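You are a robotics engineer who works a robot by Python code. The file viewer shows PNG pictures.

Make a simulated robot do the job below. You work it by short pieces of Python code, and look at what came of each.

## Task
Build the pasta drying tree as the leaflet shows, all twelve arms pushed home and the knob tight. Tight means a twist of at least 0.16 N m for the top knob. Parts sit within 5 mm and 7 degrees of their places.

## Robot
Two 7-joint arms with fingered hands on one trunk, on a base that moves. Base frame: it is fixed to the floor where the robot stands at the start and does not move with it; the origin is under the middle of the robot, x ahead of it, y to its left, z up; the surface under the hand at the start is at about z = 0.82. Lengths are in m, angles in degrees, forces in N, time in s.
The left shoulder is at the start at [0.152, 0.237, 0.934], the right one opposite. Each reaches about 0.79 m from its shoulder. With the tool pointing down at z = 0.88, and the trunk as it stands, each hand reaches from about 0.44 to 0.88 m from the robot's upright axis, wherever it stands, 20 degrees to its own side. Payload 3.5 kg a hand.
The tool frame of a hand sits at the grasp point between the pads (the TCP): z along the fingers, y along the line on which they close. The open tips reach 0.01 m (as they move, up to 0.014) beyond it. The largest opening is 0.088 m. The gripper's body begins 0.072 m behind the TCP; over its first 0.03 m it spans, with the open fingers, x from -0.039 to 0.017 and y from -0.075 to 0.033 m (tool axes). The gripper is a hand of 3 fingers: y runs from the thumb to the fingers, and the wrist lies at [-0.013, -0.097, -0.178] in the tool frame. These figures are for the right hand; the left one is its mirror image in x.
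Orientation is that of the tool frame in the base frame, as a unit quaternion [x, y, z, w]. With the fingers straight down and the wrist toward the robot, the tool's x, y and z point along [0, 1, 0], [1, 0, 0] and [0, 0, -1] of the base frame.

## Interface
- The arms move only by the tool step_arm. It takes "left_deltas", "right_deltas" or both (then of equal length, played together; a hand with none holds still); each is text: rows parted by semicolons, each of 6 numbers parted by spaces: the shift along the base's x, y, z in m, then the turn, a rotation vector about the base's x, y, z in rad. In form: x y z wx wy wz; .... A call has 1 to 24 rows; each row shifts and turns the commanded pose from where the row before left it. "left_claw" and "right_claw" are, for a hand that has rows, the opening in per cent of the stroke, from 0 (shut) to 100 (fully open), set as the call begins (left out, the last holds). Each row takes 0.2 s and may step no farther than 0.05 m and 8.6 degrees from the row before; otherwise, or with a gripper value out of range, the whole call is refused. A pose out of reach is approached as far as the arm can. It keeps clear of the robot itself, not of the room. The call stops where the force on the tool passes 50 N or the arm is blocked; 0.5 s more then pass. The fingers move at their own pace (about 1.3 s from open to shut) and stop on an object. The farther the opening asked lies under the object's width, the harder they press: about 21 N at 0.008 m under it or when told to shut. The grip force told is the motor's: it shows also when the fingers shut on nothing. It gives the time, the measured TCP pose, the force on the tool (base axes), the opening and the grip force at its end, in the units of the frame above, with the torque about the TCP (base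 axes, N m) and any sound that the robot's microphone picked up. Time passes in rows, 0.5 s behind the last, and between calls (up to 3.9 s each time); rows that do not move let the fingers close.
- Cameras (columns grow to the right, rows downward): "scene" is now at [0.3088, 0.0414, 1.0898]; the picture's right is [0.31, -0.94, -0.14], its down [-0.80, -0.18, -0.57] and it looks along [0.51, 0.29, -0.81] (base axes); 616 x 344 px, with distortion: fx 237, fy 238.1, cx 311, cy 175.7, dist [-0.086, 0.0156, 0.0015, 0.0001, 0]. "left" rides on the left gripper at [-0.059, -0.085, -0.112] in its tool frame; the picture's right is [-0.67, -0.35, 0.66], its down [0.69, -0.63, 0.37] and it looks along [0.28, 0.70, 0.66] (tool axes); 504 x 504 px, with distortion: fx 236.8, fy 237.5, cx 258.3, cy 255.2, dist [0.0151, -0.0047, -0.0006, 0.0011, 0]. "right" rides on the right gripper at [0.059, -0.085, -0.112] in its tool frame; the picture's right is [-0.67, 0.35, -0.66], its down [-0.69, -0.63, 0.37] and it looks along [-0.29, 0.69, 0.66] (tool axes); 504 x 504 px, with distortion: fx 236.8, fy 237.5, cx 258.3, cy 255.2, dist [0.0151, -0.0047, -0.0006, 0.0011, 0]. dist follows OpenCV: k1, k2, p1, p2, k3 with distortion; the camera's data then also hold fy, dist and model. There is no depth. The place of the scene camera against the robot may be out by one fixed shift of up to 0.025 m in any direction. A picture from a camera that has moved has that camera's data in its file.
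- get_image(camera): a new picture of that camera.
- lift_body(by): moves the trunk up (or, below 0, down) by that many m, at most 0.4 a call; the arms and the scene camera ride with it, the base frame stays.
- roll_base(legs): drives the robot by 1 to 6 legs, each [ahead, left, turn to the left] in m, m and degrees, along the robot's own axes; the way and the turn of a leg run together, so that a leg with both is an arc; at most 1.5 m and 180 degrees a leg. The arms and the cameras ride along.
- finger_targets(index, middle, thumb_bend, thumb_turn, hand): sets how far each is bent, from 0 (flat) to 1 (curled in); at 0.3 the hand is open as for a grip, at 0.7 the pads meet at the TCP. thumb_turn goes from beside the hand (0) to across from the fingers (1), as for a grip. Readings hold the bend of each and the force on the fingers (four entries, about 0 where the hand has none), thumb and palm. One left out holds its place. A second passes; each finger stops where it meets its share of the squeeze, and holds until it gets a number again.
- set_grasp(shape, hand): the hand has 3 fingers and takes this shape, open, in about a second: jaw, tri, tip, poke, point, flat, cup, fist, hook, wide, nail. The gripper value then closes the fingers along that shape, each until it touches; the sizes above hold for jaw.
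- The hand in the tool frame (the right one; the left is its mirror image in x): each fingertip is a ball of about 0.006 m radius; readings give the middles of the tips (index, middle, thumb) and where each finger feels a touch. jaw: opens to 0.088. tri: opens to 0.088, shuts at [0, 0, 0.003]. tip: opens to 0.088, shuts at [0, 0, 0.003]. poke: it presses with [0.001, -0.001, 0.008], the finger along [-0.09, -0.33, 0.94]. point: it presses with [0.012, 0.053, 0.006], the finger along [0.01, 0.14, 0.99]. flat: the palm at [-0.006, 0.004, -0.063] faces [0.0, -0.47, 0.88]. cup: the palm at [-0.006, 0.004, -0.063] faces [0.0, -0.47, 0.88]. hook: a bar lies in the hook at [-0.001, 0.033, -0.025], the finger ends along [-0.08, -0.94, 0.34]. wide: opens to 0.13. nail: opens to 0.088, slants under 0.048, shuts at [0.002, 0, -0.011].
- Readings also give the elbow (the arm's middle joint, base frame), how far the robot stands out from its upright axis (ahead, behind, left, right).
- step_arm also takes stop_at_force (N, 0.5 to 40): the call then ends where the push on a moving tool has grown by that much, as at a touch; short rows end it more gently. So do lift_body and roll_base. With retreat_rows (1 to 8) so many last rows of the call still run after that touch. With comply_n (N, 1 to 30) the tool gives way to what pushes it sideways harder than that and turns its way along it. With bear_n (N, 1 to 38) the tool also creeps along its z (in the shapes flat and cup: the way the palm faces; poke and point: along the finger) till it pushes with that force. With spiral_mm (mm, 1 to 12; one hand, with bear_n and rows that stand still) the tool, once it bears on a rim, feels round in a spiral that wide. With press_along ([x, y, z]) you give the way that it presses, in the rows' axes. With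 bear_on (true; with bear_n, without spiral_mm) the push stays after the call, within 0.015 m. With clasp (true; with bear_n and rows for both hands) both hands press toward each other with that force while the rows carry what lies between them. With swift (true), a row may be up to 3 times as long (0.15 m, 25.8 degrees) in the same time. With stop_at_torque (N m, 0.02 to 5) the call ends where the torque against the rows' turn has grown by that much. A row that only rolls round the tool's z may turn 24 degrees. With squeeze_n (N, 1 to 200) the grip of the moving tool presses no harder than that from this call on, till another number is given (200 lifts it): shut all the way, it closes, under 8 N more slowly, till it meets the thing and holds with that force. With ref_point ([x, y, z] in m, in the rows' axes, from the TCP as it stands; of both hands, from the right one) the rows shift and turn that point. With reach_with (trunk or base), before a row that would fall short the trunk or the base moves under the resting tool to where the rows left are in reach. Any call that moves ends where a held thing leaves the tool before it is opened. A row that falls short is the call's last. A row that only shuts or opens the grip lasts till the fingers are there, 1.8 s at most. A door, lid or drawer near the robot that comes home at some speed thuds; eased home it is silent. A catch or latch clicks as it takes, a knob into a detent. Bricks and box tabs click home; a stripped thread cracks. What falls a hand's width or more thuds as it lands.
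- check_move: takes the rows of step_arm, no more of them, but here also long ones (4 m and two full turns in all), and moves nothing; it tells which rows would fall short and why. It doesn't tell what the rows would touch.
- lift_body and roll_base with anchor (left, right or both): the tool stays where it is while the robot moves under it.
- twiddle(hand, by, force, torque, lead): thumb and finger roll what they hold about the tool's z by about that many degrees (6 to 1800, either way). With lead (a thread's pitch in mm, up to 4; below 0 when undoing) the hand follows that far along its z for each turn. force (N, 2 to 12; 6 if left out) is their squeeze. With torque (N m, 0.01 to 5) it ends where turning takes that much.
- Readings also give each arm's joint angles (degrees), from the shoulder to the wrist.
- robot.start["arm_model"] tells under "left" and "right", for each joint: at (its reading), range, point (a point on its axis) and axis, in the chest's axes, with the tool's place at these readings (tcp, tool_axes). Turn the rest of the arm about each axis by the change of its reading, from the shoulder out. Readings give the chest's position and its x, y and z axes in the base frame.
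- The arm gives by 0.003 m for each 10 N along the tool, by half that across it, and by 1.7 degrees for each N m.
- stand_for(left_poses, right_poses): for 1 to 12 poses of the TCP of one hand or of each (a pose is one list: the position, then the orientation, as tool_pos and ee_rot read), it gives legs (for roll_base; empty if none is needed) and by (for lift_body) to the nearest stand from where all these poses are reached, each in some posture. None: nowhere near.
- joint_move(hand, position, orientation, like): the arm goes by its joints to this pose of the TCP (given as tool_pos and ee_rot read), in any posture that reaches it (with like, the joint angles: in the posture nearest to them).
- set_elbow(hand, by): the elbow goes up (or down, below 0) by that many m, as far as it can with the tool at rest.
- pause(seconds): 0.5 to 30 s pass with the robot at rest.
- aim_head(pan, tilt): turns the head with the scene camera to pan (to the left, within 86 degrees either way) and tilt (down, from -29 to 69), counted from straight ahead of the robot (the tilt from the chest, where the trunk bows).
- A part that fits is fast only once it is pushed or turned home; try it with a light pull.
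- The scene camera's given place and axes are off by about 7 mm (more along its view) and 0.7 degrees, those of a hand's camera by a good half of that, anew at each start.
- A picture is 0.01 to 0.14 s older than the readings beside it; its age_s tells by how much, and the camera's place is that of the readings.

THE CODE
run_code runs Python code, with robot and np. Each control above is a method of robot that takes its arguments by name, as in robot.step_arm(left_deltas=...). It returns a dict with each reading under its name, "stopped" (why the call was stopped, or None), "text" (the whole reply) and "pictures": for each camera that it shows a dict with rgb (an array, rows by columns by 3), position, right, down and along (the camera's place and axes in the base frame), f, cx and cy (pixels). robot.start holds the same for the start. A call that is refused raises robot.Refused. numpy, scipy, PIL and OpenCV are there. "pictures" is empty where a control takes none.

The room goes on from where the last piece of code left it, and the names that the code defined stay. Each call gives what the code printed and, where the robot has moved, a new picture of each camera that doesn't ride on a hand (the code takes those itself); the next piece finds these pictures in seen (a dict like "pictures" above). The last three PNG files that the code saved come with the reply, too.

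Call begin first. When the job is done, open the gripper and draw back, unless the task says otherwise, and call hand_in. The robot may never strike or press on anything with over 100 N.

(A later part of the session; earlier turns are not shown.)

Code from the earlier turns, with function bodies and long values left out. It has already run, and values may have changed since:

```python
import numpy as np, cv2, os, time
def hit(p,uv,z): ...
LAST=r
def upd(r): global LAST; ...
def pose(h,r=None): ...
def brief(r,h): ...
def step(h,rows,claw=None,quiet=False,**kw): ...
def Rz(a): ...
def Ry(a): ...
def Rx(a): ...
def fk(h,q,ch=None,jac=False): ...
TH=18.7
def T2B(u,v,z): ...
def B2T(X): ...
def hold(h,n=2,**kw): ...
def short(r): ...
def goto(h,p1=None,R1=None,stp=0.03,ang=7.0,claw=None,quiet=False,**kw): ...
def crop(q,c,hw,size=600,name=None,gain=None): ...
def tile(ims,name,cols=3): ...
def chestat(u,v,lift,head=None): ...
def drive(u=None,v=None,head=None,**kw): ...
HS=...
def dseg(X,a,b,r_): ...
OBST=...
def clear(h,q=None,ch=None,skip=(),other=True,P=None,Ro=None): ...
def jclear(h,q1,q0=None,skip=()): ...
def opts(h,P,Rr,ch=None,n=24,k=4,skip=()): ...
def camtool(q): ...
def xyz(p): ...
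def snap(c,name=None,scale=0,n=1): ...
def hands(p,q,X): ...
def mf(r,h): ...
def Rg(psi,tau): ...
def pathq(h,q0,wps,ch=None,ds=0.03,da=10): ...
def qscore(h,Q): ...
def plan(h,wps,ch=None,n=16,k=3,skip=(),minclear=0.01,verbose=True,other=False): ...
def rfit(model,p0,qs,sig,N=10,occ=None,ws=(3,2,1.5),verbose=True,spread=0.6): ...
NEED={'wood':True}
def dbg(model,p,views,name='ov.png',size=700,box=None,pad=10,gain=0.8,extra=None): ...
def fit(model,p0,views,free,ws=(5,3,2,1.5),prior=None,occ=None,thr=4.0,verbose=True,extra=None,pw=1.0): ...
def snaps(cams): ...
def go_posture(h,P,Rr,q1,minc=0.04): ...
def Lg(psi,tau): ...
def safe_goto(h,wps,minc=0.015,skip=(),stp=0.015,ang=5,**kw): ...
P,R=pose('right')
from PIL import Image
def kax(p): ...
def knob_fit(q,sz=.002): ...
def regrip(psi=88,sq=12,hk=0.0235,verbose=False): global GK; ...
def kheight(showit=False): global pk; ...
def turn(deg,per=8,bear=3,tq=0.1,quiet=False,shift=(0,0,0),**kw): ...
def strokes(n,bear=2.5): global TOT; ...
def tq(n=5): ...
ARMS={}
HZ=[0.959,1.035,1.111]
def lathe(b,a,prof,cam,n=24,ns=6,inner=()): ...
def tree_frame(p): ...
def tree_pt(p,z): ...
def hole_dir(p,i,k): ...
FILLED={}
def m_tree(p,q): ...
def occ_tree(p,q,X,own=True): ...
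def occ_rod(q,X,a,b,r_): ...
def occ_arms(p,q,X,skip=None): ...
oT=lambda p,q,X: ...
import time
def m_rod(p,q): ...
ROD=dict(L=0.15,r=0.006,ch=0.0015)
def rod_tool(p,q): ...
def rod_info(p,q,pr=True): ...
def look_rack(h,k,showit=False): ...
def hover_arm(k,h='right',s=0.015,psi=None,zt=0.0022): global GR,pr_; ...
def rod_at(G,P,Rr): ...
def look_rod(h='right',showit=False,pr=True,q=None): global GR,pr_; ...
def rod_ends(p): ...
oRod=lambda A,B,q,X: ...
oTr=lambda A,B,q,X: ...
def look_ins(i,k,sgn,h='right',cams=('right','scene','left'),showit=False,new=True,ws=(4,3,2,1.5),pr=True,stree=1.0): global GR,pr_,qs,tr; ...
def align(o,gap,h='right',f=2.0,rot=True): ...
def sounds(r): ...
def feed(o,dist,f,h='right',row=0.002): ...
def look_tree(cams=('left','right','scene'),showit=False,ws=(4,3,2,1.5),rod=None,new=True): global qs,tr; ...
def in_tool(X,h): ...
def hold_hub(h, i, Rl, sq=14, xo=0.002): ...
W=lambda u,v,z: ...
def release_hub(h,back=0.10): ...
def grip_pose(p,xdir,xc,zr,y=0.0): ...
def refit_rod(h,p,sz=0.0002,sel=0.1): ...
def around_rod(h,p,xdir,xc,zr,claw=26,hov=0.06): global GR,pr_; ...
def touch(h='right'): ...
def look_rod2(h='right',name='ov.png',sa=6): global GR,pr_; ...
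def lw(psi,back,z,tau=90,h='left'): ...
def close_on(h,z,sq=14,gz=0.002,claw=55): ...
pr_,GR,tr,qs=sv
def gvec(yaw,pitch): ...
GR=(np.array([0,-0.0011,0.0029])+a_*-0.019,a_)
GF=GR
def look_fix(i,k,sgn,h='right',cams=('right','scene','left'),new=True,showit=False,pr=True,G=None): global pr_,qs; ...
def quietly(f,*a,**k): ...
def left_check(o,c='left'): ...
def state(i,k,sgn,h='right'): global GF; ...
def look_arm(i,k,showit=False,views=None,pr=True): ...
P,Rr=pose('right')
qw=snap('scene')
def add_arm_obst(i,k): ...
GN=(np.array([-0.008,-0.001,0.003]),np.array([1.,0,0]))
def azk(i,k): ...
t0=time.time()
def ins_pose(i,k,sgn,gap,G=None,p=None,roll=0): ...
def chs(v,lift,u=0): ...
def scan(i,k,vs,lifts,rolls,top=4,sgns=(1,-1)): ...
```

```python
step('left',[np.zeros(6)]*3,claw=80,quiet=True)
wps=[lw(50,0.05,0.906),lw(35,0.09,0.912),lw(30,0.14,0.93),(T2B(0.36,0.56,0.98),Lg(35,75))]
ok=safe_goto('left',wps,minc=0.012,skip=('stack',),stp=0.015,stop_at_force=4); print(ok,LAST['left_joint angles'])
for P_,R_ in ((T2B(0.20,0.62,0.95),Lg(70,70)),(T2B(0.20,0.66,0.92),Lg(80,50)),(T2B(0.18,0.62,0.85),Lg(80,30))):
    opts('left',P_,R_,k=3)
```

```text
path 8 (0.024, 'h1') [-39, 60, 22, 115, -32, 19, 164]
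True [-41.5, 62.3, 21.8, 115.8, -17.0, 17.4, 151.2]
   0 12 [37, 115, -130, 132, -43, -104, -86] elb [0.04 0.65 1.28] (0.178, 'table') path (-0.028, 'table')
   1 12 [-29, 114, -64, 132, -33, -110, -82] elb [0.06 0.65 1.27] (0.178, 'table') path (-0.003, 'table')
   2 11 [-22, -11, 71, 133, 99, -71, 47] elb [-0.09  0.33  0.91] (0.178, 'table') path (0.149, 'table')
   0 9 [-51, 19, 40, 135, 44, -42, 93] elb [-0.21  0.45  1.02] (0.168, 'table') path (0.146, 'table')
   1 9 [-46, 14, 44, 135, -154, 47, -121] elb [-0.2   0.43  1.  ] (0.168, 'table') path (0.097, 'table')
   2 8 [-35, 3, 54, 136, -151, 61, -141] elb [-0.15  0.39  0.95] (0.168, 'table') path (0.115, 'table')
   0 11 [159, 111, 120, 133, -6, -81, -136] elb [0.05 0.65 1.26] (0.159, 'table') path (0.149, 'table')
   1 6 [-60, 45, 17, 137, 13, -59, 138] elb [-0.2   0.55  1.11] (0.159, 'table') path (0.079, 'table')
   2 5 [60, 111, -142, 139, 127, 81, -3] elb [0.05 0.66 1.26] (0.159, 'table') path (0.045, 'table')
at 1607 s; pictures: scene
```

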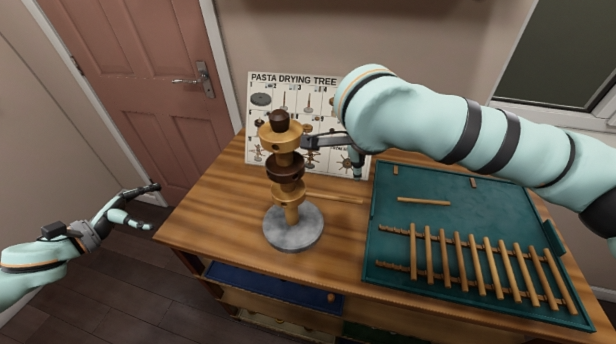

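```python
def rod_spheres(G,P,Rr): return P+Rr.apply(G[0])+np.linspace(-0.072,0.072,13)[:,None]*Rr.apply(G[1])
def rod_clear(G,wps,skip=()):
    out=(9,'')
    for (Pa,Ra),(Pb,Rb) in zip(wps[:-1],wps[1:]):
        rv=(Rb*Ra.inv()).as_rotvec()
        for s in np.linspace(0,1,12):
            X=rod_spheres(G,Pa+(Pb-Pa)*s,R.from_rotvec(rv*s)*Ra)
            for k_,f in OBST.items():
                if k_ not in skip: out=min(out,(round(float(f(X).min()-0.006),3),k_))
    return out
def measure_grip(h='right',n=2):
    global GF,GR
    A=[]
    for j in range(n): look_rod(h,pr=(j==n-1)); A.append(np.r_[GR[0],GR[1]])
    A=np.mean(A,0); GF=GR=(A[:3],A[3:]/np.linalg.norm(A[3:])); return pr_['_q'][0]
def fetch(k,xc=-0.008,p=None,xdir=None):
    h='right'; p=p or ARMS[k]
    if not around_rod(h,p,W(-1,0,0) if xdir is None else xdir,xc,0.0028): return False
    r=step(h,[np.zeros(6)]*6,claw=0,squeeze_n=9,quiet=True); F=mf(r,h); r=upd(robot.finger_targets(thumb_turn=1.0,hand=h)); print('  closed F',F,r[h+'_finger forces'])
    r=step(h,[[0,0,0.002,0,0,0]]*6+[np.zeros(6)]*2,stop_at_force=3.5,quiet=True)
    if r['stopped']: brief(r,h); return False
    upd(robot.pause(seconds=1.5)); nq=measure_grip(h); touch(h); m=GF[0]-GF[1]*GF[0][0]/GF[1][0]; ff=LAST[h+'_finger forces']
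    ok=abs(m[2]-0.003)<0.0017 and abs(m[1])<0.003 and np.abs(GF[1][1:]).max()<0.07 and min(ff[:2])>1.5 and nq[1]>30
    return ok
ok=safe_goto('right',[(T2B(0.47,0.02,1.05),Rg(45,0)),(T2B(0.463,-0.003,0.95),Rg(89,0))],minc=0.015,stp=0.025)
print(ok and fetch(2))
```

```text
path 37 (0.066, 'arm03') [50, 45, -33, 99, 117, -96, -12]
  rod: centre x -8.2 at x=0 y,z [ 0.1 29.5] yaw,pitch [-0.1  0.4] [(44, 35)] tips [[7.4, 16.1, 4.3], [-6.5, 17.3, 3.4], [-0.8, -17.8, 3.2]] [0.0, 0.0] 0.0
  rod: centre x -7.3 at x=0 y,z [0.4 4.6] yaw,pitch [0.2 0.4] [(40, 32)] tips [[7.4, 16.1, 4.3], [-6.5, 17.3, 3.4], [-0.8, -17.8, 3.2]] [0.0, 0.1] 0.0
  rod: centre x -7.4 at x=0 y,z [-0.1  3.2] yaw,pitch [0.1 0.3] [(42, 34)] tips [[7.4, 16.1, 4.3], [-6.5, 17.3, 3.4], [-0.8, -17.8, 3.2]] [0.0, 0.0] 0.0
  closed F [-0.06  0.1   0.12] [0.1, 0.0, 0.0, 0.0, 0.0, 0.0]
  rod: centre x -8.4 at x=0 y,z [ 4.5 -0.9] yaw,pitch [10.1 -7. ] [(10, 6)] tips [[6.4, 4.6, 3.6], [-7.9, 3.8, 1.2], [0.2, -2.3, 1.1]] [0.1, 0.0] 0.0
     touch None open 0.0 bend [0.71, 0.71, 0.74, 1.0]
False
at 1624 s; pictures: scene, ov.png
```

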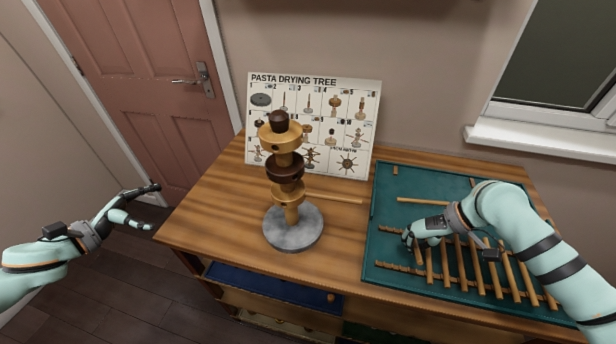

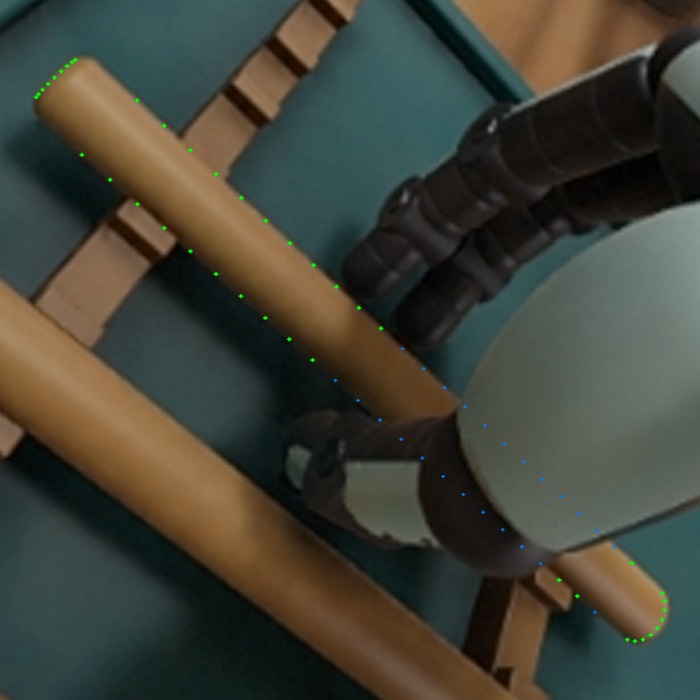

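```python
q=snap('right'); print(pose('right')[0],LAST['right_grasp_force']); tile([cv2.resize(q['rgb'],(900,900),interpolation=cv2.INTER_CUBIC),crop(snap('scene'),xyz(ARMS[2]),60,900)],'a.png',2)
```

```text
[0.4387 0.146  0.856 ] 0.0
at 1624 s; pictures: a.png
```

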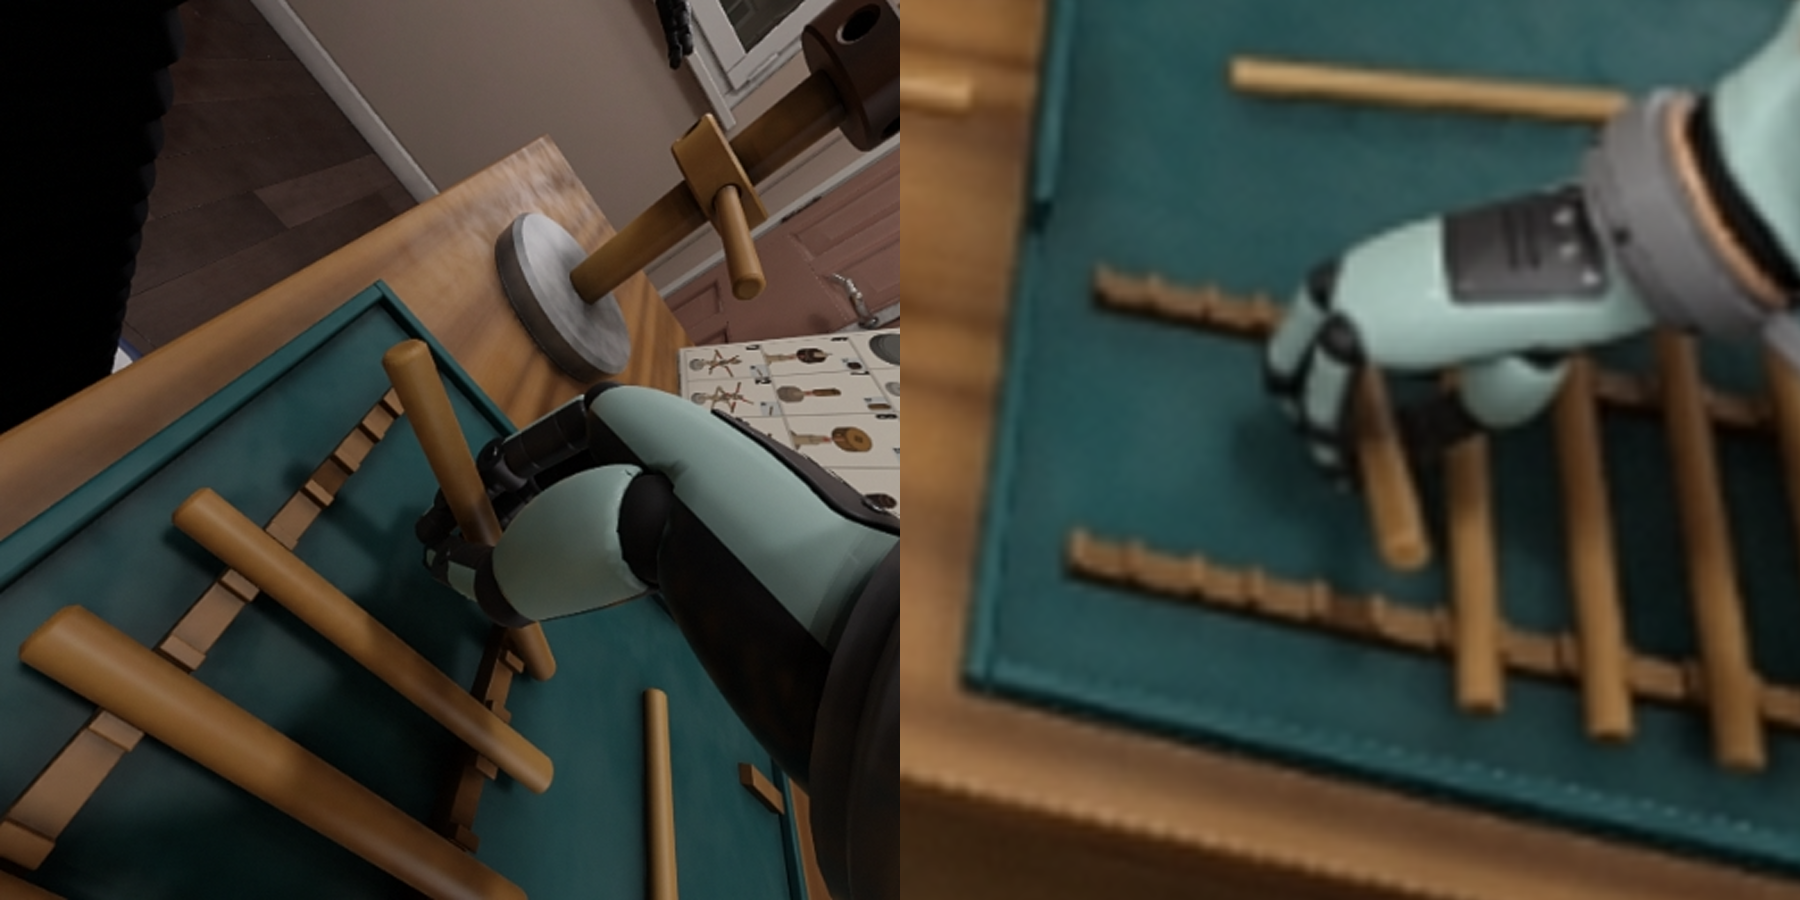

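```python
r=step('right',[[0,0,-0.002,0,0,0]]*8+[np.zeros(6)]*2,stop_at_force=2.5,quiet=True); print(pose('right')[0][2],r['stopped'])
for c_ in (6,11,16,21,26): r=step('right',[np.zeros(6)]*2,claw=c_,quiet=True); print(r['right_opening'],sounds(r),end=' ')
r=step('right',[[0,0,0.004,0,0,0]]*6+[np.zeros(6)]*3,stop_at_force=3,quiet=True)
NEED['wood']=True; q=snap('right'); q['usemask']=False
p=rfit(m_rod,ARMS[2],[q],dict(x=.004,y=.003,z=.001,az=2,el=1),occ=hands,N=12,ws=(7,5,3,2)); print(B2T(xyz(p))); rod_info(p,q); dbg(m_rod,p,[q],size=800,pad=30)
```

```text
0.8415 None
0.0033 [] 0.0074 [] 0.011 [] 0.0165 [] 0.0203 [] {'x': 0.4499, 'y': 0.1498, 'z': 0.8427, 'az': 18.6608, 'el': -0.0735}
   n,inl [(40, 39)] med [0.06]
[ 0.4741 -0.0024  0.8427]
  rod: centre x -10.3 at x=0 y,z [ 0.3 22.5] yaw,pitch [-0.7  0.2] [(40, 39)] tips [[6.8, 17.3, 3.5], [-6.8, 16.6, 4.0], [0.3, -18.7, 3.0]] [0.1, 0.1] 0.0
at 1632 s; pictures: scene, ov.png
```

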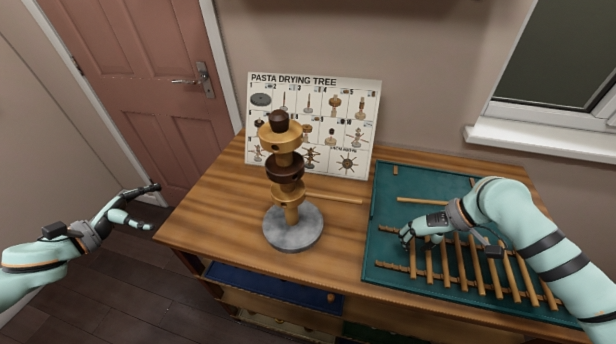

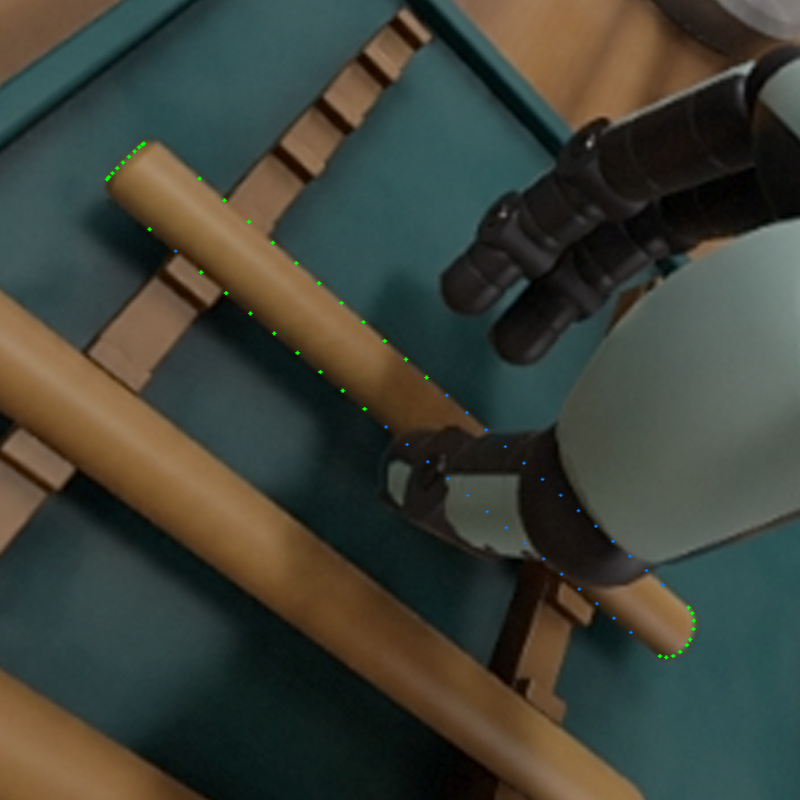

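```python
ARMS[2]=dict(p)
def refit_rod(h,p):
    NEED['wood']=True; q=snap(h); q['usemask']=False; sig=dict(x=.002,y=.002,z=.002,az=1,el=0.6)
    pp=fit(m_rod,p,[q],list(sig),ws=(5,4,3,2,1.5),occ=hands,prior={k:(p[k],s) for k,s in sig.items()},verbose=False)
    if pp['_q'][0][1]<0.9*pp['_q'][0][0] or pp['_q'][0][0]<34: pp=rfit(m_rod,p,[q],dict(x=.002,y=.002,z=.001,az=1,el=0.4),occ=hands,N=8,ws=(5,3,2),verbose=False)
    return pp,q
def around_rod(h,p,xdir,xc,zr,claw=26,hov=0.06):
    global pr_,GR
    Pk,Rk=grip_pose(p,xdir,xc,zr); z=Rk.apply([0,0,1])
    if np.linalg.norm(pose(h)[0]-Pk)>0.03:
        r=goto(h,Pk-z*hov,Rk,stp=0.025,quiet=True,claw=claw)
        if r['bad']: return False
    r=goto(h,Pk-z*0.022,Rk,stp=0.012,quiet=True,stop_at_force=3,claw=claw); hold(h,2)
    if r['bad']: return False
    good=False
    for it in range(7):
        p,q=refit_rod(h,p); c,a,m=rod_info(p,q,pr=False); P,Rr=camtool(q); print('   y,z',(m[1:]*1000).round(1),p['_q'],'zw',round(p['z'],4),end='')
        if p['_q'][0][1]<0.8*p['_q'][0][0] or p['_q'][0][0]<25 or abs(m[1])>0.006: print('poor fit'); dbg(m_rod,p,[q],size=800); return False
        d=Rr.apply([0,m[1]+0.0005,0]); dz=Rr.apply([0,0,m[2]-zr]); rv=Rr.apply([0,0,np.arctan2(a[1],a[0])])
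        if it==0: r=step(h,[np.r_[d,rv]]+[np.r_[dz/5,0,0,0]]*5+[np.zeros(6)]*2,quiet=True,stop_at_force=2.5)
        elif abs(m[1]+0.0005)<0.0012 and abs(m[2]-zr)<0.0006: good=True; break
        elif it<6: r=step(h,[np.r_[(d*(abs(m[1])>0.0008)+dz)*0.7,0,0,0]]+[np.zeros(6)]*3,quiet=True,stop_at_force=2.5)
        if r['stopped'] or short(r): brief(r,h); return False
    print(); pr_=p; GR=rod_tool(p,q); return good
def fetch(k,xc=-0.008,p=None,xdir=None,zr=0.0033):
    h='right'; p=p or ARMS[k]
    if not around_rod(h,p,W(-1,0,0) if xdir is None else xdir,xc,zr): return False
    r=step(h,[np.zeros(6)]*8,claw=0,squeeze_n=5,quiet=True); touch(h)
    if r[h+'_opening']<0.003: print('slipped in'); return False
    r=step(h,[np.zeros(6)]*2,claw=0,squeeze_n=9,quiet=True); F=mf(r,h); r=upd(robot.finger_targets(thumb_turn=1.0,hand=h)); print('  closed F',F,r[h+'_finger forces'])
    if r[h+'_opening']<0.003: print('slipped in'); return False
    r=step(h,[[0,0,0.002,0,0,0]]*6+[np.zeros(6)]*2,stop_at_force=3.5,quiet=True)
    if r['stopped']: brief(r,h); return False
    upd(robot.pause(seconds=1.5)); nq=measure_grip(h); touch(h); m=GF[0]-GF[1]*GF[0][0]/GF[1][0]; ff=LAST[h+'_finger forces']
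    ok=abs(m[2]-0.003)<0.0017 and abs(m[1])<0.003 and np.abs(GF[1][1:]).max()<0.07 and min(ff[:2])>1.5 and nq[1]>30
    return ok
print(fetch(2))
```

```text
y,z [ 0.8 25.1] [(42, 40)] zw 0.8419   y,z [-0.9  3.8] [(39, 37)] zw 0.8432
     touch [[7.1, 6.3, 2.5], [-6.9, 6.7, 4.2], [0.5, -6.0, 2.7]] open 0.0056 bend [0.66, 0.66, 0.68, 1.0]
  closed F [-0.07 -0.13  0.27] [4.1, 4.7, 0.1, 0.0, 9.1, 0.1]
  rod: centre x -7.4 at x=0 y,z [-0.2  2.6] yaw,pitch [ 3.7 -1.1] [(42, 42)] tips [[7.6, 10.4, 2.8], [-8.1, 9.9, 3.2], [1.0, -9.7, 3.5]] [4.8, 4.3] 9.0
     touch [[8.5, 6.8, 3.4], [-8.2, 5.8, 3.4], [0.4, -5.4, 2.9]] open 0.0064 bend [0.66, 0.67, 0.67, 1.0]
True
at 1642 s; pictures: scene
```

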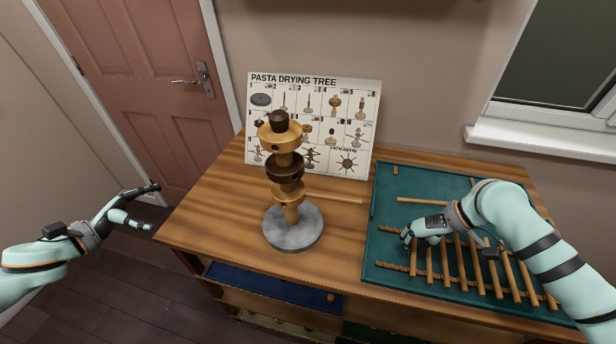

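```python
def stand(): x_,y_,hd=LAST['robot x, y, heading']; return B2T([x_,y_,0])[:2]
def carry_drive(v,hand_v=0.0,z=0.95,u=None):
    dv=v-stand()[1]; P,Rr=pose('right'); T_=B2T(P)
    if not safe_goto('right',[(T2B(T_[0],T_[1],z),Rr),(T2B(0.465,hand_v-dv if dv>0 else hand_v,z),Rr)],minc=0.01,skip=('rack','table'),stp=0.02): return False
    if abs(dv)>0.005: r=drive(u=0 if u is None else u,v=v)
    return True
print(carry_drive(0.43)); measure_grip(); touch()
def route(i,k,sgn,roll=0,ztop=1.215,gap=0.035):
    P,Rr=pose('right'); Pa,Ra=ins_pose(i,k,sgn,gap,GF,roll=roll); Pb,_=ins_pose(i,k,sgn,-0.024,GF,roll=roll); out=[]
    T_=B2T(P); Ta=B2T(Pa); Rm=R.from_rotvec((Ra*Rr.inv()).as_rotvec()*0.5)*Rr
    cands={'direct':[(np.r_[P[:2],Pa[2]+0.06],Rm),(Pa+[0,0,0.05],Ra),(Pa,Ra)],
           'over':[(np.r_[P[:2],ztop],Rm),(np.r_[Pa[:2],ztop],Ra),(Pa,Ra)],
           'overturn':[(np.r_[P[:2],ztop],Ra),(np.r_[Pa[:2],ztop],Ra),(Pa,Ra)],
           'overfront':[(np.r_[P[:2],ztop],Rm),(T2B(0.43,0.3,ztop),Ra),(np.r_[Pa[:2],ztop],Ra),(Pa,Ra)]}
    for n_,wps in cands.items():
        Q=pathq('right',LAST['right_joint angles'],[(P,Rr)]+wps+[(Pb,Ra)])
        if Q is None: print('  ',n_,'none'); continue
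        cl=min(clear('right',qq) for qq in Q); rc=rod_clear(GF,[(P,Rr)]+wps); s=qscore('right',Q); print('  ',n_,round(s),cl,rc,Q[-1].round().astype(int).tolist())
        if cl[0]>0.008 and rc[0]>0.02: out.append((s+(5 if n_=='direct' else 0),wps))
    out.sort(key=lambda a:-a[0]); return out[0][1] if out else None
wps=route(0,1,-1)
```

```text
path 18 (0.063, 'handleL') [39, 66, -18, 69, 146, -119, -46]
robot T [0.0009 0.4336] head 18.2 trunk [-0.26, 0.195] out [0.539, 0.264, 0.585, 0.58]
  stop None ['right_touch: [[0.008, 0.007, 0.0022], [-0.0074, 0.0055, 0.0025], [0.0014, -0.0052, 0.0036]]']
True
  rod: centre x -7.2 at x=0 y,z [0.1 3. ] yaw,pitch [ 4.6 -0.8] [(42, 40)] tips [[7.7, 11.1, 3.3], [-8.1, 9.9, 3.2], [1.4, -9.1, 2.7]] [4.9, 4.2] 9.1
     touch [[8.0, 7.0, 2.2], [-7.4, 5.5, 2.5], [1.4, -5.2, 3.6]] open 0.0064 bend [0.66, 0.67, 0.67, 1.0]
   direct 18 (-0.028, 'h3') (-0.02, 'stack') [70, 38, -61, 114, 74, -109, 109]
   over 13 (0.016, 'h2') (0.031, 'h1') [83, 43, -76, 114, 75, -96, 113]
   overturn 18 (0.014, 'h3') (0.031, 'h1') [76, 41, -69, 114, 75, -102, 111]
   overfront 13 (0.015, 'h3') (0.031, 'h1') [80, 42, -73, 114, 75, -98, 112]
at 1650 s; pictures: scene
```

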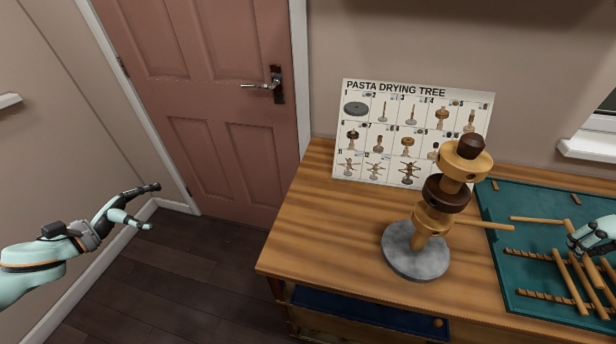

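```python
def go_route(wps):
    for j,(P,Rr) in enumerate(wps):
        r=goto('right',P,Rr,stp=0.02,ang=5,quiet=True)
        if r['bad']: return False
        cl=clear('right',LAST['right_joint angles'])
        if cl[0]<0.012: print('close',cl); return False
    hold('right',2); return True
def look_at(X):
    ch=np.array(LAST['chest position']); A=np.array(LAST['chest axes']); d=A@(np.array(X)-ch-np.array([0,0,0.2])); 
    upd(robot.aim_head(pan=float(np.clip(np.degrees(np.arctan2(d[1],d[0])),-60,60)),tilt=float(np.clip(np.degrees(np.arctan2(-d[2],np.hypot(d[0],d[1])))-3,0,60))))
print(go_route(wps),LAST['right_joint angles']); look_at(tree_pt(tr,1.0)); print(LAST['head pan, tilt'])
look_rod(); print(np.degrees(GF[1][1:]))
o=look_fix(0,1,-1,showit=True)
Image.fromarray(qs[0]['rgb']).resize((900,900),Image.LANCZOS).save('a.png')
```

```text
True [81.5, 31.4, -73.3, 107.6, 76.3, -104.2, 116.8]
[-14.6, 29.9]
  rod: centre x -7.6 at x=0 y,z [0.2 3.2] yaw,pitch [ 4.9 -1.3] [(41, 36)] tips [[7.7, 11.1, 3.3], [-8.0, 9.9, 2.4], [2.5, -9.3, 2.2]] [4.8, 4.2] 9.0
[ 4.4996 -0.8805]
  [(67, 60), (96, 69), (0, 0)] gap,side,up [32.4 -1.   3.2] yaw,pitch 0.1 -0.5 | hub [-1.1  0.3  0.1] [ 0.3 -0.4 22.4]
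at 1664 s; pictures: scene, ov.png, a.png
```

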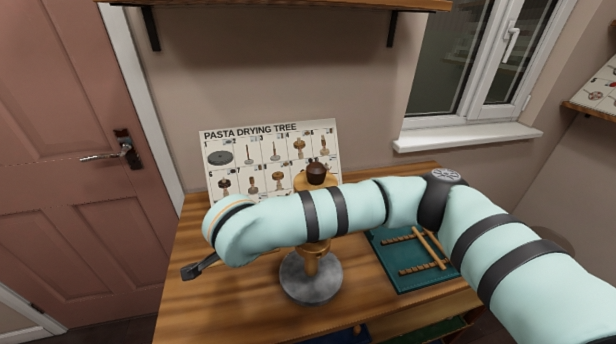

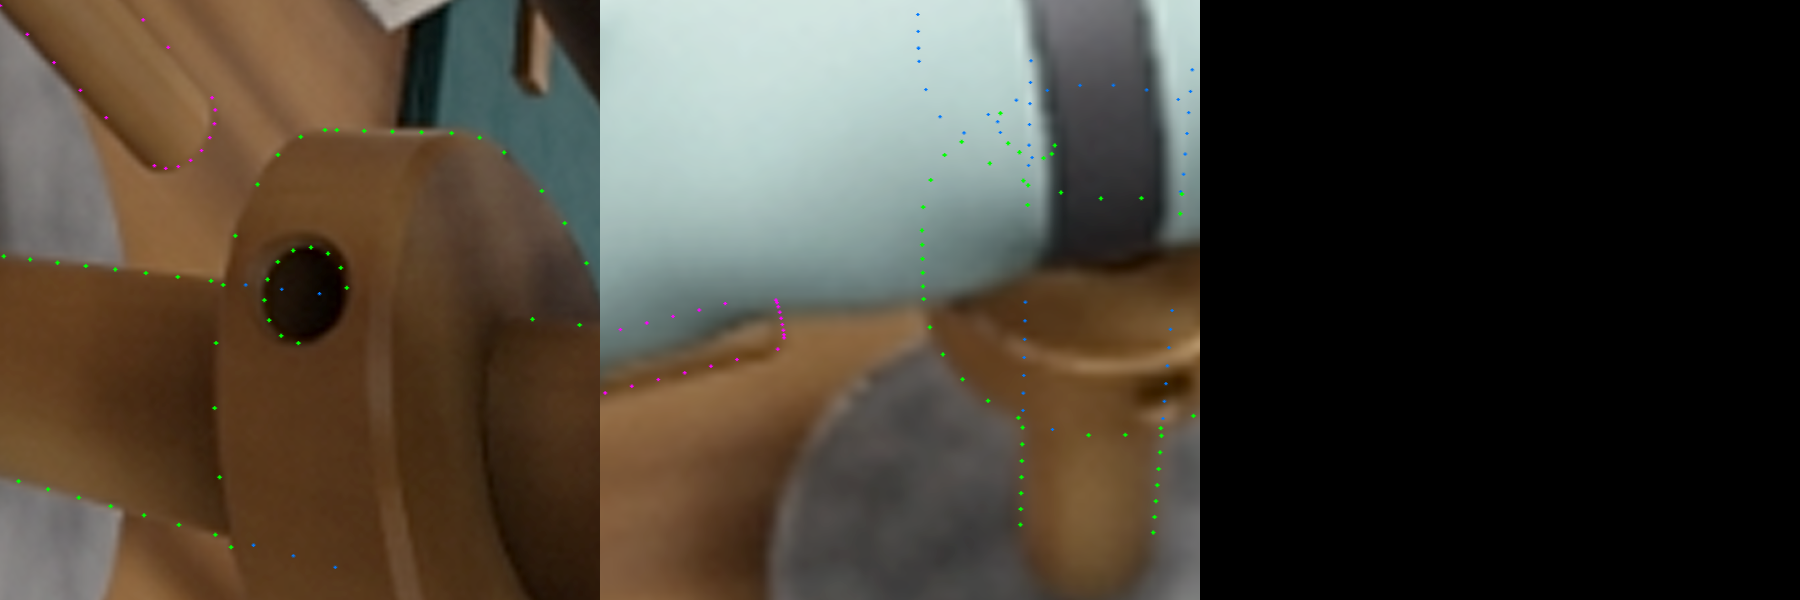

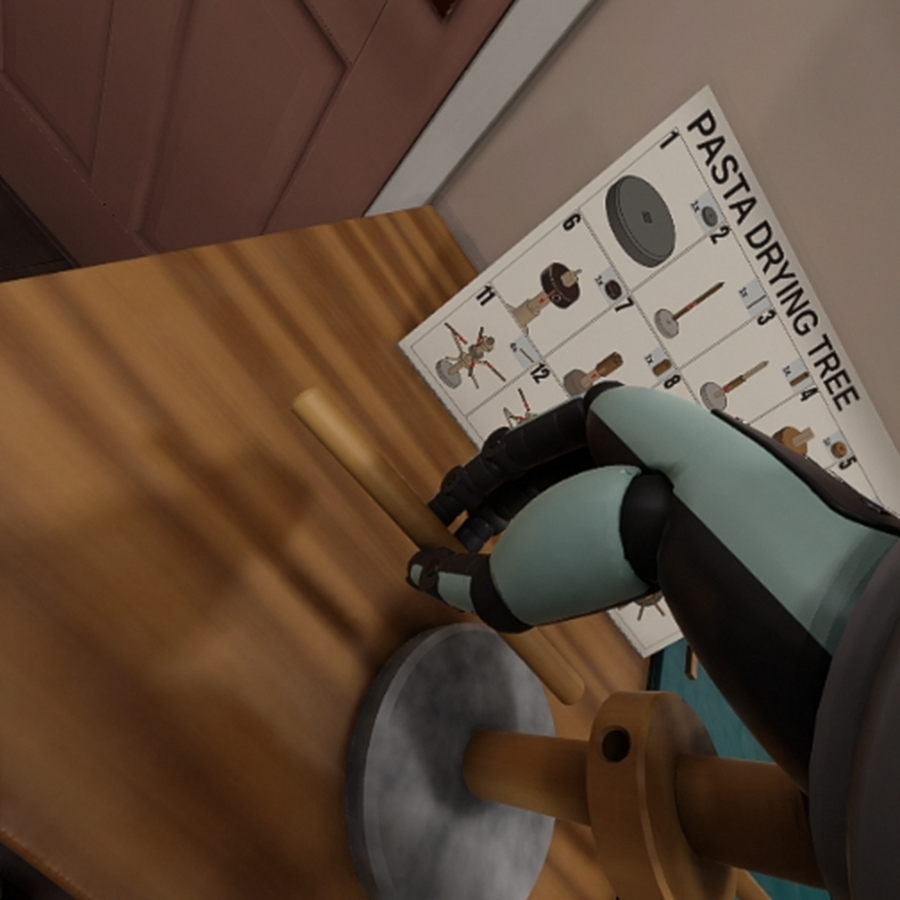

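```python
def occ_limbs(q,X):
    o=np.zeros(len(X),bool)
    for h in ('left','right'):
        if q['cam']==h: continue
        P,Rr=pose(h); w=P+Rr.apply([-0.013 if h=='right' else 0.013,-0.097,-0.178]); e=np.array(LAST[h+'_elbow']); s=fk(h,np.array(LAST[h+'_joint angles']))[2][1]
        o|=occ_rod(q,X,w,e,0.06)|occ_rod(q,X,e,s,0.07)
    return o
oT=lambda p,q,X: hands(p,q,X)|occ_tree(p,q,X)|occ_arms(p,q,X)|occ_limbs(q,X)
def trim_grip(q,pr=False):
    global GF,GR,pr_
    NEED['wood']=True; p0=rod_at(GF,*camtool(q)); sig=dict(x=.0004,y=.0004,z=.0003,az=0.5,el=0.4)
    oc=lambda p,q,X: hands(p,q,X)|occ_tree(tr,q,X,False)|(np.linalg.norm((X-tree_pt(tr,1.0))[:,:2],axis=1)<0.042)
    p=fit(m_rod,p0,[q],list(sig),ws=(3,2,1.5),occ=oc,prior={k:(p0[k],s) for k,s in sig.items()},verbose=False,pw=2.0); n,m=p['_q'][0]
    if n>=25 and m>0.8*n: c,a,_=rod_info(p,q,pr); GF=GR=(c,a); return True
    print('   (grip not re-measured',p['_q'],')'); return False
def look_g(i,k,sgn,cams=('right','scene','left'),showit=False,trim=True):
    global qs
    qs=snaps(cams)
    if trim: trim_grip(qs[0])
    return look_fix(i,k,sgn,new=False,showit=showit)
def insert(i,k,sgn,cams=('right','scene','left')):
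    o=look_g(i,k,sgn,cams); align(o,0.012); o=look_g(i,k,sgn,cams)
    if o['q'][0][0]<30 or o['q'][0][1]<0.6*o['q'][0][0]: print('poor tree fit'); look_fix(i,k,sgn,new=False,showit=True); return False
    align(o,0.0035); o=look_g(i,k,sgn,cams,showit=True); print('   grip',(GF[0]*1000).round(1),np.degrees(GF[1][1:]).round(1))
    for tries in range(3):
        for j in range(6):
            if max(abs(o['side']),abs(o['up']))<0.0006 and o['gap']<0.004: break
            o['side']*=0.75; o['up']*=0.75; align(o,0.0028,rot=False); o=look_g(i,k,sgn,cams)
        h0=tree_pt(tr,HZ[i]); blocked=False
        for j in range(12):
            dist=0.003 if o['gap']>-0.004 else min(0.006,o['gap']+0.0235)
            if o['gap']<-0.003 and max(abs(o['side']),abs(o['up']))>0.001: step('right',[np.r_[-0.6*(o['side']*o['sd']+o['up']*o['upv']),0,0,0]],quiet=True)
            r=feed(o,dist,2.5,row=0.001); o=look_g(i,k,sgn,cams,trim=False); push=-(tree_pt(tr,HZ[i])-h0)@o['d']
            if o['gap']<-0.0215: return o
            if r['stopped'] or short(r) or push>0.0016*(HZ[i]-0.83)/0.13**1*0.7+0.0004: blocked=True; break
        if o['gap']<-0.005: print('blocked inside'); return False
        print('blocked at the mouth; backing off'); n=int((push+0.004)/0.002)+1; step('right',[np.r_[o['d']*0.002,0,0,0]]*n+[np.zeros(6)]*3,quiet=True); o=look_g(i,k,sgn,cams,showit=True)
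    return False
o=insert(0,1,-1,('right','scene')); print(bool(o))
```

```text
(grip not re-measured [(43, 24)] )
  [(68, 64), (5, 5)] gap,side,up [32.2 -1.   3.1] yaw,pitch 0.2 -0.5 | hub [-1.1  0.6  0.1] [ 0.3 -0.4 22.3]
   (grip not re-measured [(42, 24)] )
  [(69, 60), (7, 5)] gap,side,up [11.7  0.1  0.9] yaw,pitch 0.1 -0.5 | hub [-1.1  0.5  0.2] [ 0.4 -0.4 22.4]
   (grip not re-measured [(43, 26)] )
  [(64, 52), (8, 7)] gap,side,up [ 3.1 -0.  -0. ] yaw,pitch 0.3 -0.6 | hub [-1.1  0.2  0.2] [ 0.4 -0.4 22.2]
   grip [-7.3 -0.6  3. ] [ 4.5 -0.9]
  fed 1.4 F ax,side,up [ 0.1 -0.1 -0.2]   []
  [(60, 53), (7, 6)] gap,side,up [ 1.2 -0.2 -0.3] yaw,pitch 0.3 -0.6 | hub [-1.3  0.4  0.2] [ 0.4 -0.4 22.2]
  fed 2.5 F ax,side,up [ 0.1  0.5 -0.1]   []
  [(62, 55), (8, 7)] gap,side,up [-2.2 -0.1 -0. ] yaw,pitch 0.3 -0.5 | hub [-1.1 -0.1  0.3] [ 0.3 -0.4 22.2]
  fed 3.8 F ax,side,up [-0.1 -0.5 -0.6]   []
  [(55, 50), (8, 7)] gap,side,up [-4.9 -0.5 -0.8] yaw,pitch 0.3 -0.6 | hub [-1.1  0.2  0.2] [ 0.4 -0.3 22.2]
  fed 3.6 F ax,side,up [-0.1 -0.3  0.4]   []
  [(57, 51), (8, 7)] gap,side,up [-10.2  -1.1  -0.2] yaw,pitch 0.4 -0.4 | hub [-1.   0.1  0.2] [ 0.3 -0.4 22.2]
  fed 4.1 F ax,side,up [0.3 0.1 0.2]   []
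  [(55, 54), (8, 7)] gap,side,up [-16.6  -0.7  -0.9] yaw,pitch 0.3 -0.6 | hub [-0.9  0.1  0.1] [ 0.4 -0.4 22.2]
  fed 6.5 F ax,side,up [-0.2  0.2  0.1]   []
  [(55, 50), (9, 9)] gap,side,up [-22.6  -0.8  -0.7] yaw,pitch 0.3 -0.6 | hub [-1.   0.1  0.2] [ 0.4 -0.3 22.2]
True
at 1678 s; pictures: scene, ov.png
```

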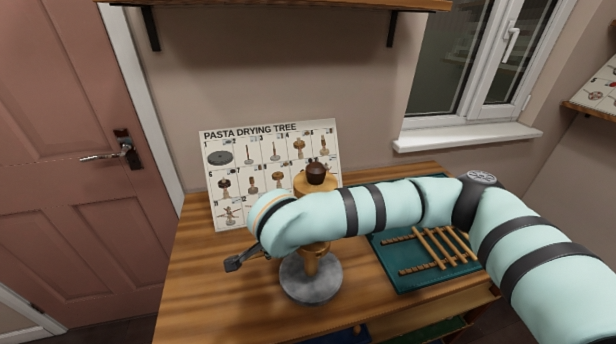

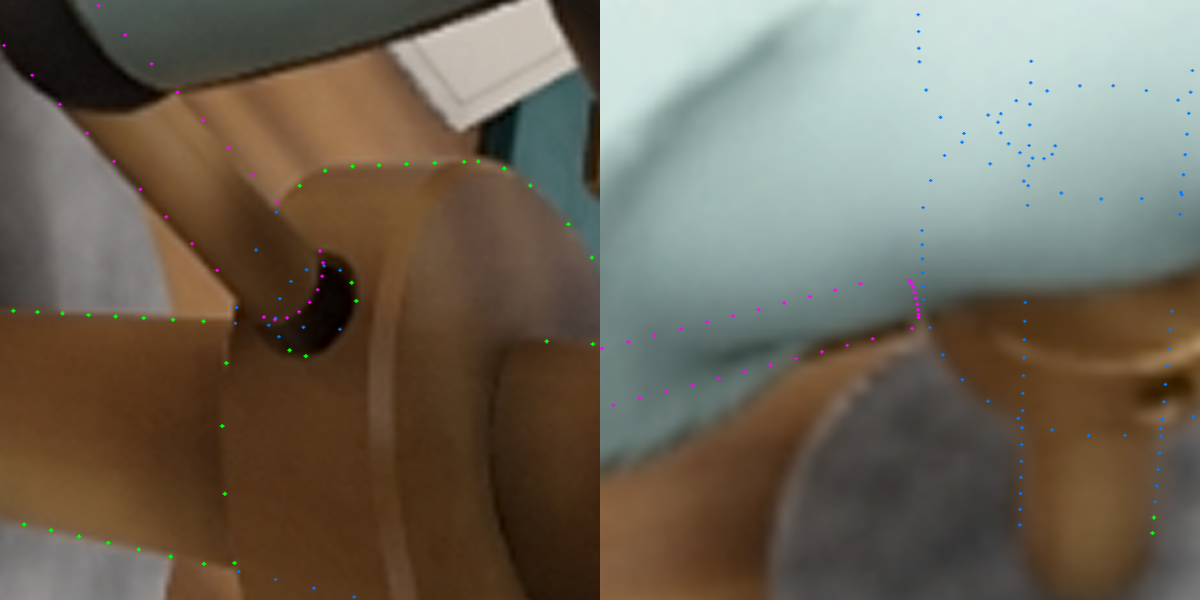

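```python
def let_go(i,k,o,ztop=1.215,out=0.03):
    for c_ in (12,20,30): r=step('right',[np.zeros(6)]*2,claw=c_,quiet=True)
    z=pose('right')[1].apply([0,0,1])
    r=step('right',[np.r_[-z*0.005,0,0,0]]*5+[np.r_[o['d']*out/4-z*0.004,0,0,0]]*4+[np.zeros(6)]*2,quiet=True,stop_at_force=3)
    FILLED[(i,k)]=0.167; add_arm_obst(i,k)
    if r['stopped'] or short(r): brief(r,'right'); return False
    globals()['qs']=snaps(('right','scene')); look_tree(new=False); look_arm(i,k,views=qs[:1],showit=True)
    P,Rr=pose('right')
    return safe_goto('right',[(np.r_[P[:2],ztop],Rr)],minc=0.012,stp=0.02) if ztop else True
print(let_go(0,1,o))
```

```text
tree [(85, 76), (26, 26)] foot [-0.4  0.6  0.3] top [-1.7  0.1  0.3] yaws [22.2 66.7 21.6]
  arm (0, 1) depth 23.2 droop 1.0 yaw 0.7 [(29, 24)] end pts [10]
path 48 (0.035, 'h3') [109, 42, -61, 99, 114, -116, 110]
True
at 1686 s; pictures: scene, ov.png
```

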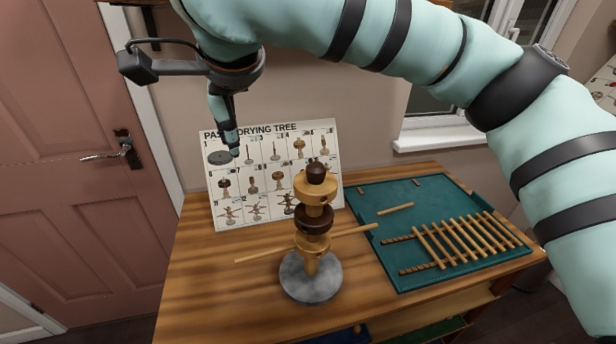

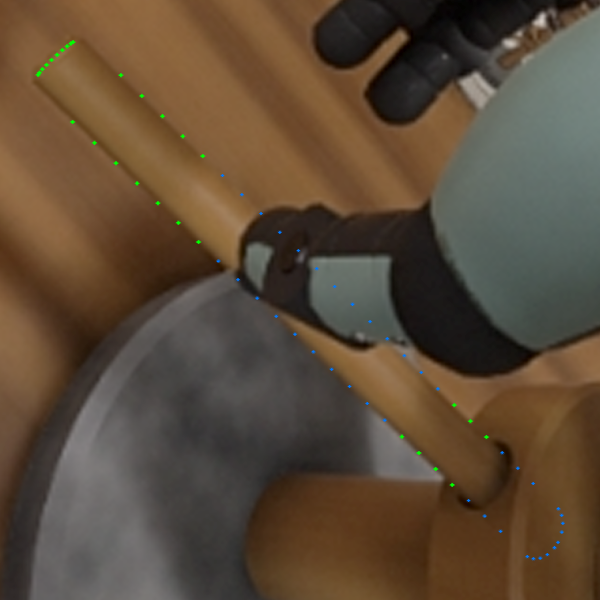

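```python
PN=np.array([0,-0.47,0.88]); PN/=np.linalg.norm(PN); PF=np.array([0,PN[2],-PN[1]])
def palm_pt(h): return np.array([-0.006 if h=='right' else 0.006,0.004,-0.063])
def palm_pose(h,i,k,gap,beta,rt=0.166,yaw=0):
    d=hole_dir(tr,i,k); d[2]=0; d/=np.linalg.norm(d); n=-d; fh=np.cross(n,[0,0,1.])*(1 if h=='right' else -1); f=fh*np.cos(np.radians(beta))-np.array([0,0,np.sin(np.radians(beta))])
    Rr=R.align_vectors([n,f],[PN,PF])[0]; X=tree_pt(tr,HZ[i])+hole_dir(tr,i,k)*(rt+gap)-[0,0,0.003]
    return X-Rr.apply(palm_pt(h)),Rr
print(HS.round(3))
for h,k in (('right',3),('left',1)):
  for beta in (0,30,60):
    Pa,Ra=palm_pose(h,0,k,0.05,beta); Pb,_=palm_pose(h,0,k,-0.005,beta); print(h,beta,B2T(Pb).round(3))
    plan(h,[(Pa,Ra),(Pb,Ra)],ch=chs(0.30,0.215),k=2,n=14,skip=('arm0%d'%k,))
```

```text
[[-0.013 -0.097 -0.178  0.055]
 [-0.013 -0.064 -0.134  0.045]
 [-0.013 -0.042 -0.103  0.038]
 [ 0.059 -0.085 -0.112  0.018]
 [ 0.066 -0.1   -0.128  0.026]
 [-0.003  0.    -0.078  0.024]
 [ 0.     0.03  -0.058  0.02 ]
 [-0.002  0.046 -0.03   0.018]
 [-0.002  0.05  -0.004  0.014]
 [ 0.    -0.035 -0.06   0.022]
 [ 0.    -0.047 -0.03   0.012]
 [ 0.    -0.05   0.     0.008]]
right 0 [0.513 0.198 0.962]
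    49 [58, 66, -94, 109, -49, -58, -114] -> [59, 58, -92, 110, -40, -61, -123] (0.033, 'h1') 
    48 [63, 65, -99, 109, 99, 61, 36] -> [63, 58, -98, 110, 106, 65, 25] (0.033, 'h1') 
right 30 [0.512 0.198 0.948]
    22 [27, 57, -38, 115, 38, -37, 146] -> [28, 48, -39, 116, 34, -47, 150] (0.032, 'h1') 
    15 [97, 63, -132, 115, 130, 45, 55] -> [99, 54, -131, 116, 139, 53, 49] (0.032, 'h1') 
right 60 [0.505 0.197 0.936]
    35 [79, 72, -94, 110, -116, 29, -42] -> [79, 64, -91, 111, -129, 36, -29] (0.025, 'handleL') 
    14 [48, 65, -53, 109, 83, -55, 147] -> [51, 58, -55, 110, 76, -60, 158] (0.025, 'handleL') 
left 0 [0.5   0.405 0.963]
    43 [43, 65, -77, 115, 106, 59, 18] -> [46, 56, -78, 114, 111, 63, 8] (0.034, 'h1') 
    23 [80, 60, -124, 115, -26, -89, -101] -> [79, 52, -120, 114, -18, -92, -106] (0.034, 'h1') 
left 30 [0.5   0.404 0.949]
    17 [95, 65, -130, 122, -12, -57, -107] -> [95, 55, -126, 121, -1, -63, -108] (0.033, 'h1') 
    7 [43, 70, -65, 122, 9, -44, -165] -> [47, 60, -67, 122, 13, -54, -165] (0.033, 'h1') 
left 60 [0.492 0.404 0.937]
    21 [65, 73, -78, 118, -135, 42, -30] -> [67, 64, -77, 117, -143, 50, -24] (0.032, 'h1') 
    15 [38, 63, -42, 117, -141, 64, -54] -> [44, 54, -47, 116, -149, 71, -48] (0.032, 'h1')
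at 1686 s; pictures: none, as the robot has not moved
```

```python
ok=safe_goto('right',[(T2B(0.45,0.12,1.22),Rg(20,0))],minc=0.02,stp=0.03); drive(u=0,v=0.30); look_at(tree_pt(tr,1.0))
for h in ('right','left'): upd(robot.set_grasp(shape='flat',hand=h)); print(LAST[h+'_fingertips'])
def best_posture(h,wps,skip=(),n=20,minc=0.03):
    pl=plan(h,wps,k=8,n=n,skip=skip,verbose=False); out=[]
    for s,Q,cl in pl:
        jc=jclear(h,Q[0]); dq=np.abs(Q[0]-np.array(LAST[h+'_joint angles'])).max(); out.append((s-dq*0.03-(100 if jc[0]<minc else 0),Q[0],jc,s,cl))
    out.sort(key=lambda a:-a[0])
    for x in out[:3]: print('   ',h,round(x[3]),x[1].round().astype(int).tolist(),'jpath',x[2],x[4])
    return out[0][1] if out and out[0][0]>0 else None
PRE={}
for h,k in (('right',3),('left',1)):
    Pa,Ra=palm_pose(h,0,k,0.06,0); Pb,_=palm_pose(h,0,k,-0.005,0); P0_,_=palm_pose(h,0,k,0.13,0); P0_=P0_+[0,0,0.08]
    PRE[h]=(P0_,Ra,best_posture(h,[(P0_,Ra),(Pa,Ra),(Pb,Ra)],skip=('arm0%d'%k,)),Pa)
```

```text
path 36 (0.049, 'knobtop') [69, 91, -28, 109, 128, -98, 51]
robot T [0.0029 0.302 ] head 18.4 trunk [-0.26, 0.195] out [0.503, 0.264, 0.583, 0.579]
  stop None []
[[0.0092, 0.0761, -0.0159], [-0.0088, 0.0851, -0.0118], [0.0386, 0.0437, -0.0375]]
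[[-0.0097, 0.0802, -0.0194], [0.0083, 0.0888, -0.0145], [-0.0451, 0.042, -0.0383]]
    right 44 [60, 85, -86, 115, 98, 43, 52] jpath (0.084, 'arm03') (0.033, 'h1')
    right 40 [77, 84, -107, 115, -57, -52, -99] jpath (0.084, 'arm03') (0.033, 'h1')
    right 33 [83, 83, -114, 115, 95, 55, 54] jpath (0.083, 'arm03') (0.033, 'h1')
    left 30 [17, 77, -36, 124, 123, 33, 18] jpath (0.084, 'arm01') (0.034, 'h1')
    left 28 [41, 86, -67, 125, 112, 48, 30] jpath (0.084, 'arm01') (0.034, 'h1')
    left 19 [4, 18, 12, 123, 65, -44, 75] jpath (0.084, 'arm01') (0.034, 'h1')
at 1694 s; pictures: scene
```

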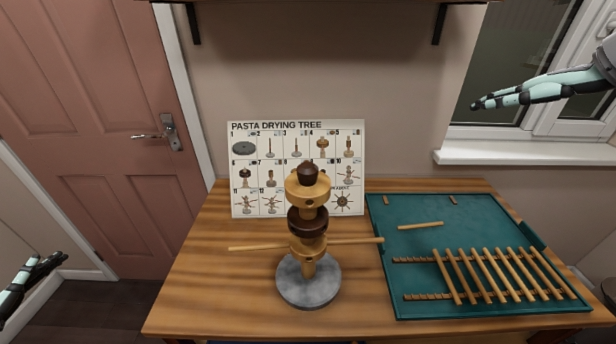

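```python
for h in ('right','left'):
    P0_,Ra,q_,Pa=PRE[h]
    if go_posture(h,P0_,Ra,q_): print(safe_goto(h,[(Pa,Ra)],minc=0.008,stp=0.02,skip=('arm01','arm03')))
hold('right',2); qs=snaps(('right','left','scene')); look_tree(new=False)
pa3=look_arm(0,3,views=qs[:1]); pa1=look_arm(0,1,views=qs[1:2])
tile([cv2.resize(q['rgb'],(900,900),interpolation=cv2.INTER_CUBIC) for q in qs[:2]],'a.png',2)
```

```text
right [55.9, 85.4, -80.8, 116.1, 98.5, 42.1, 51.2] None
path 42 (0.047, 'rack') [52, 68, -83, 109, 100, 50, 36]
True
left [17.3, 77.2, -37.4, 124.8, 121.3, 35.1, 18.5] None
path 29 (0.079, 'table') [20, 57, -46, 115, 113, 38, 9]
True
  tree [(49, 42), (42, 32), (136, 125)] foot [-0.2  0.2  0.1] top [-1.5 -0.6  0.1] yaws [22.1 66.7 22.5]
  arm (0, 3) depth 23.7 droop 1.7 yaw 0.1 [(53, 52)] end pts [11]
  arm (0, 1) depth 24.4 droop 2.1 yaw 0.9 [(52, 47)] end pts [11]
at 1704 s; pictures: scene, a.png
```

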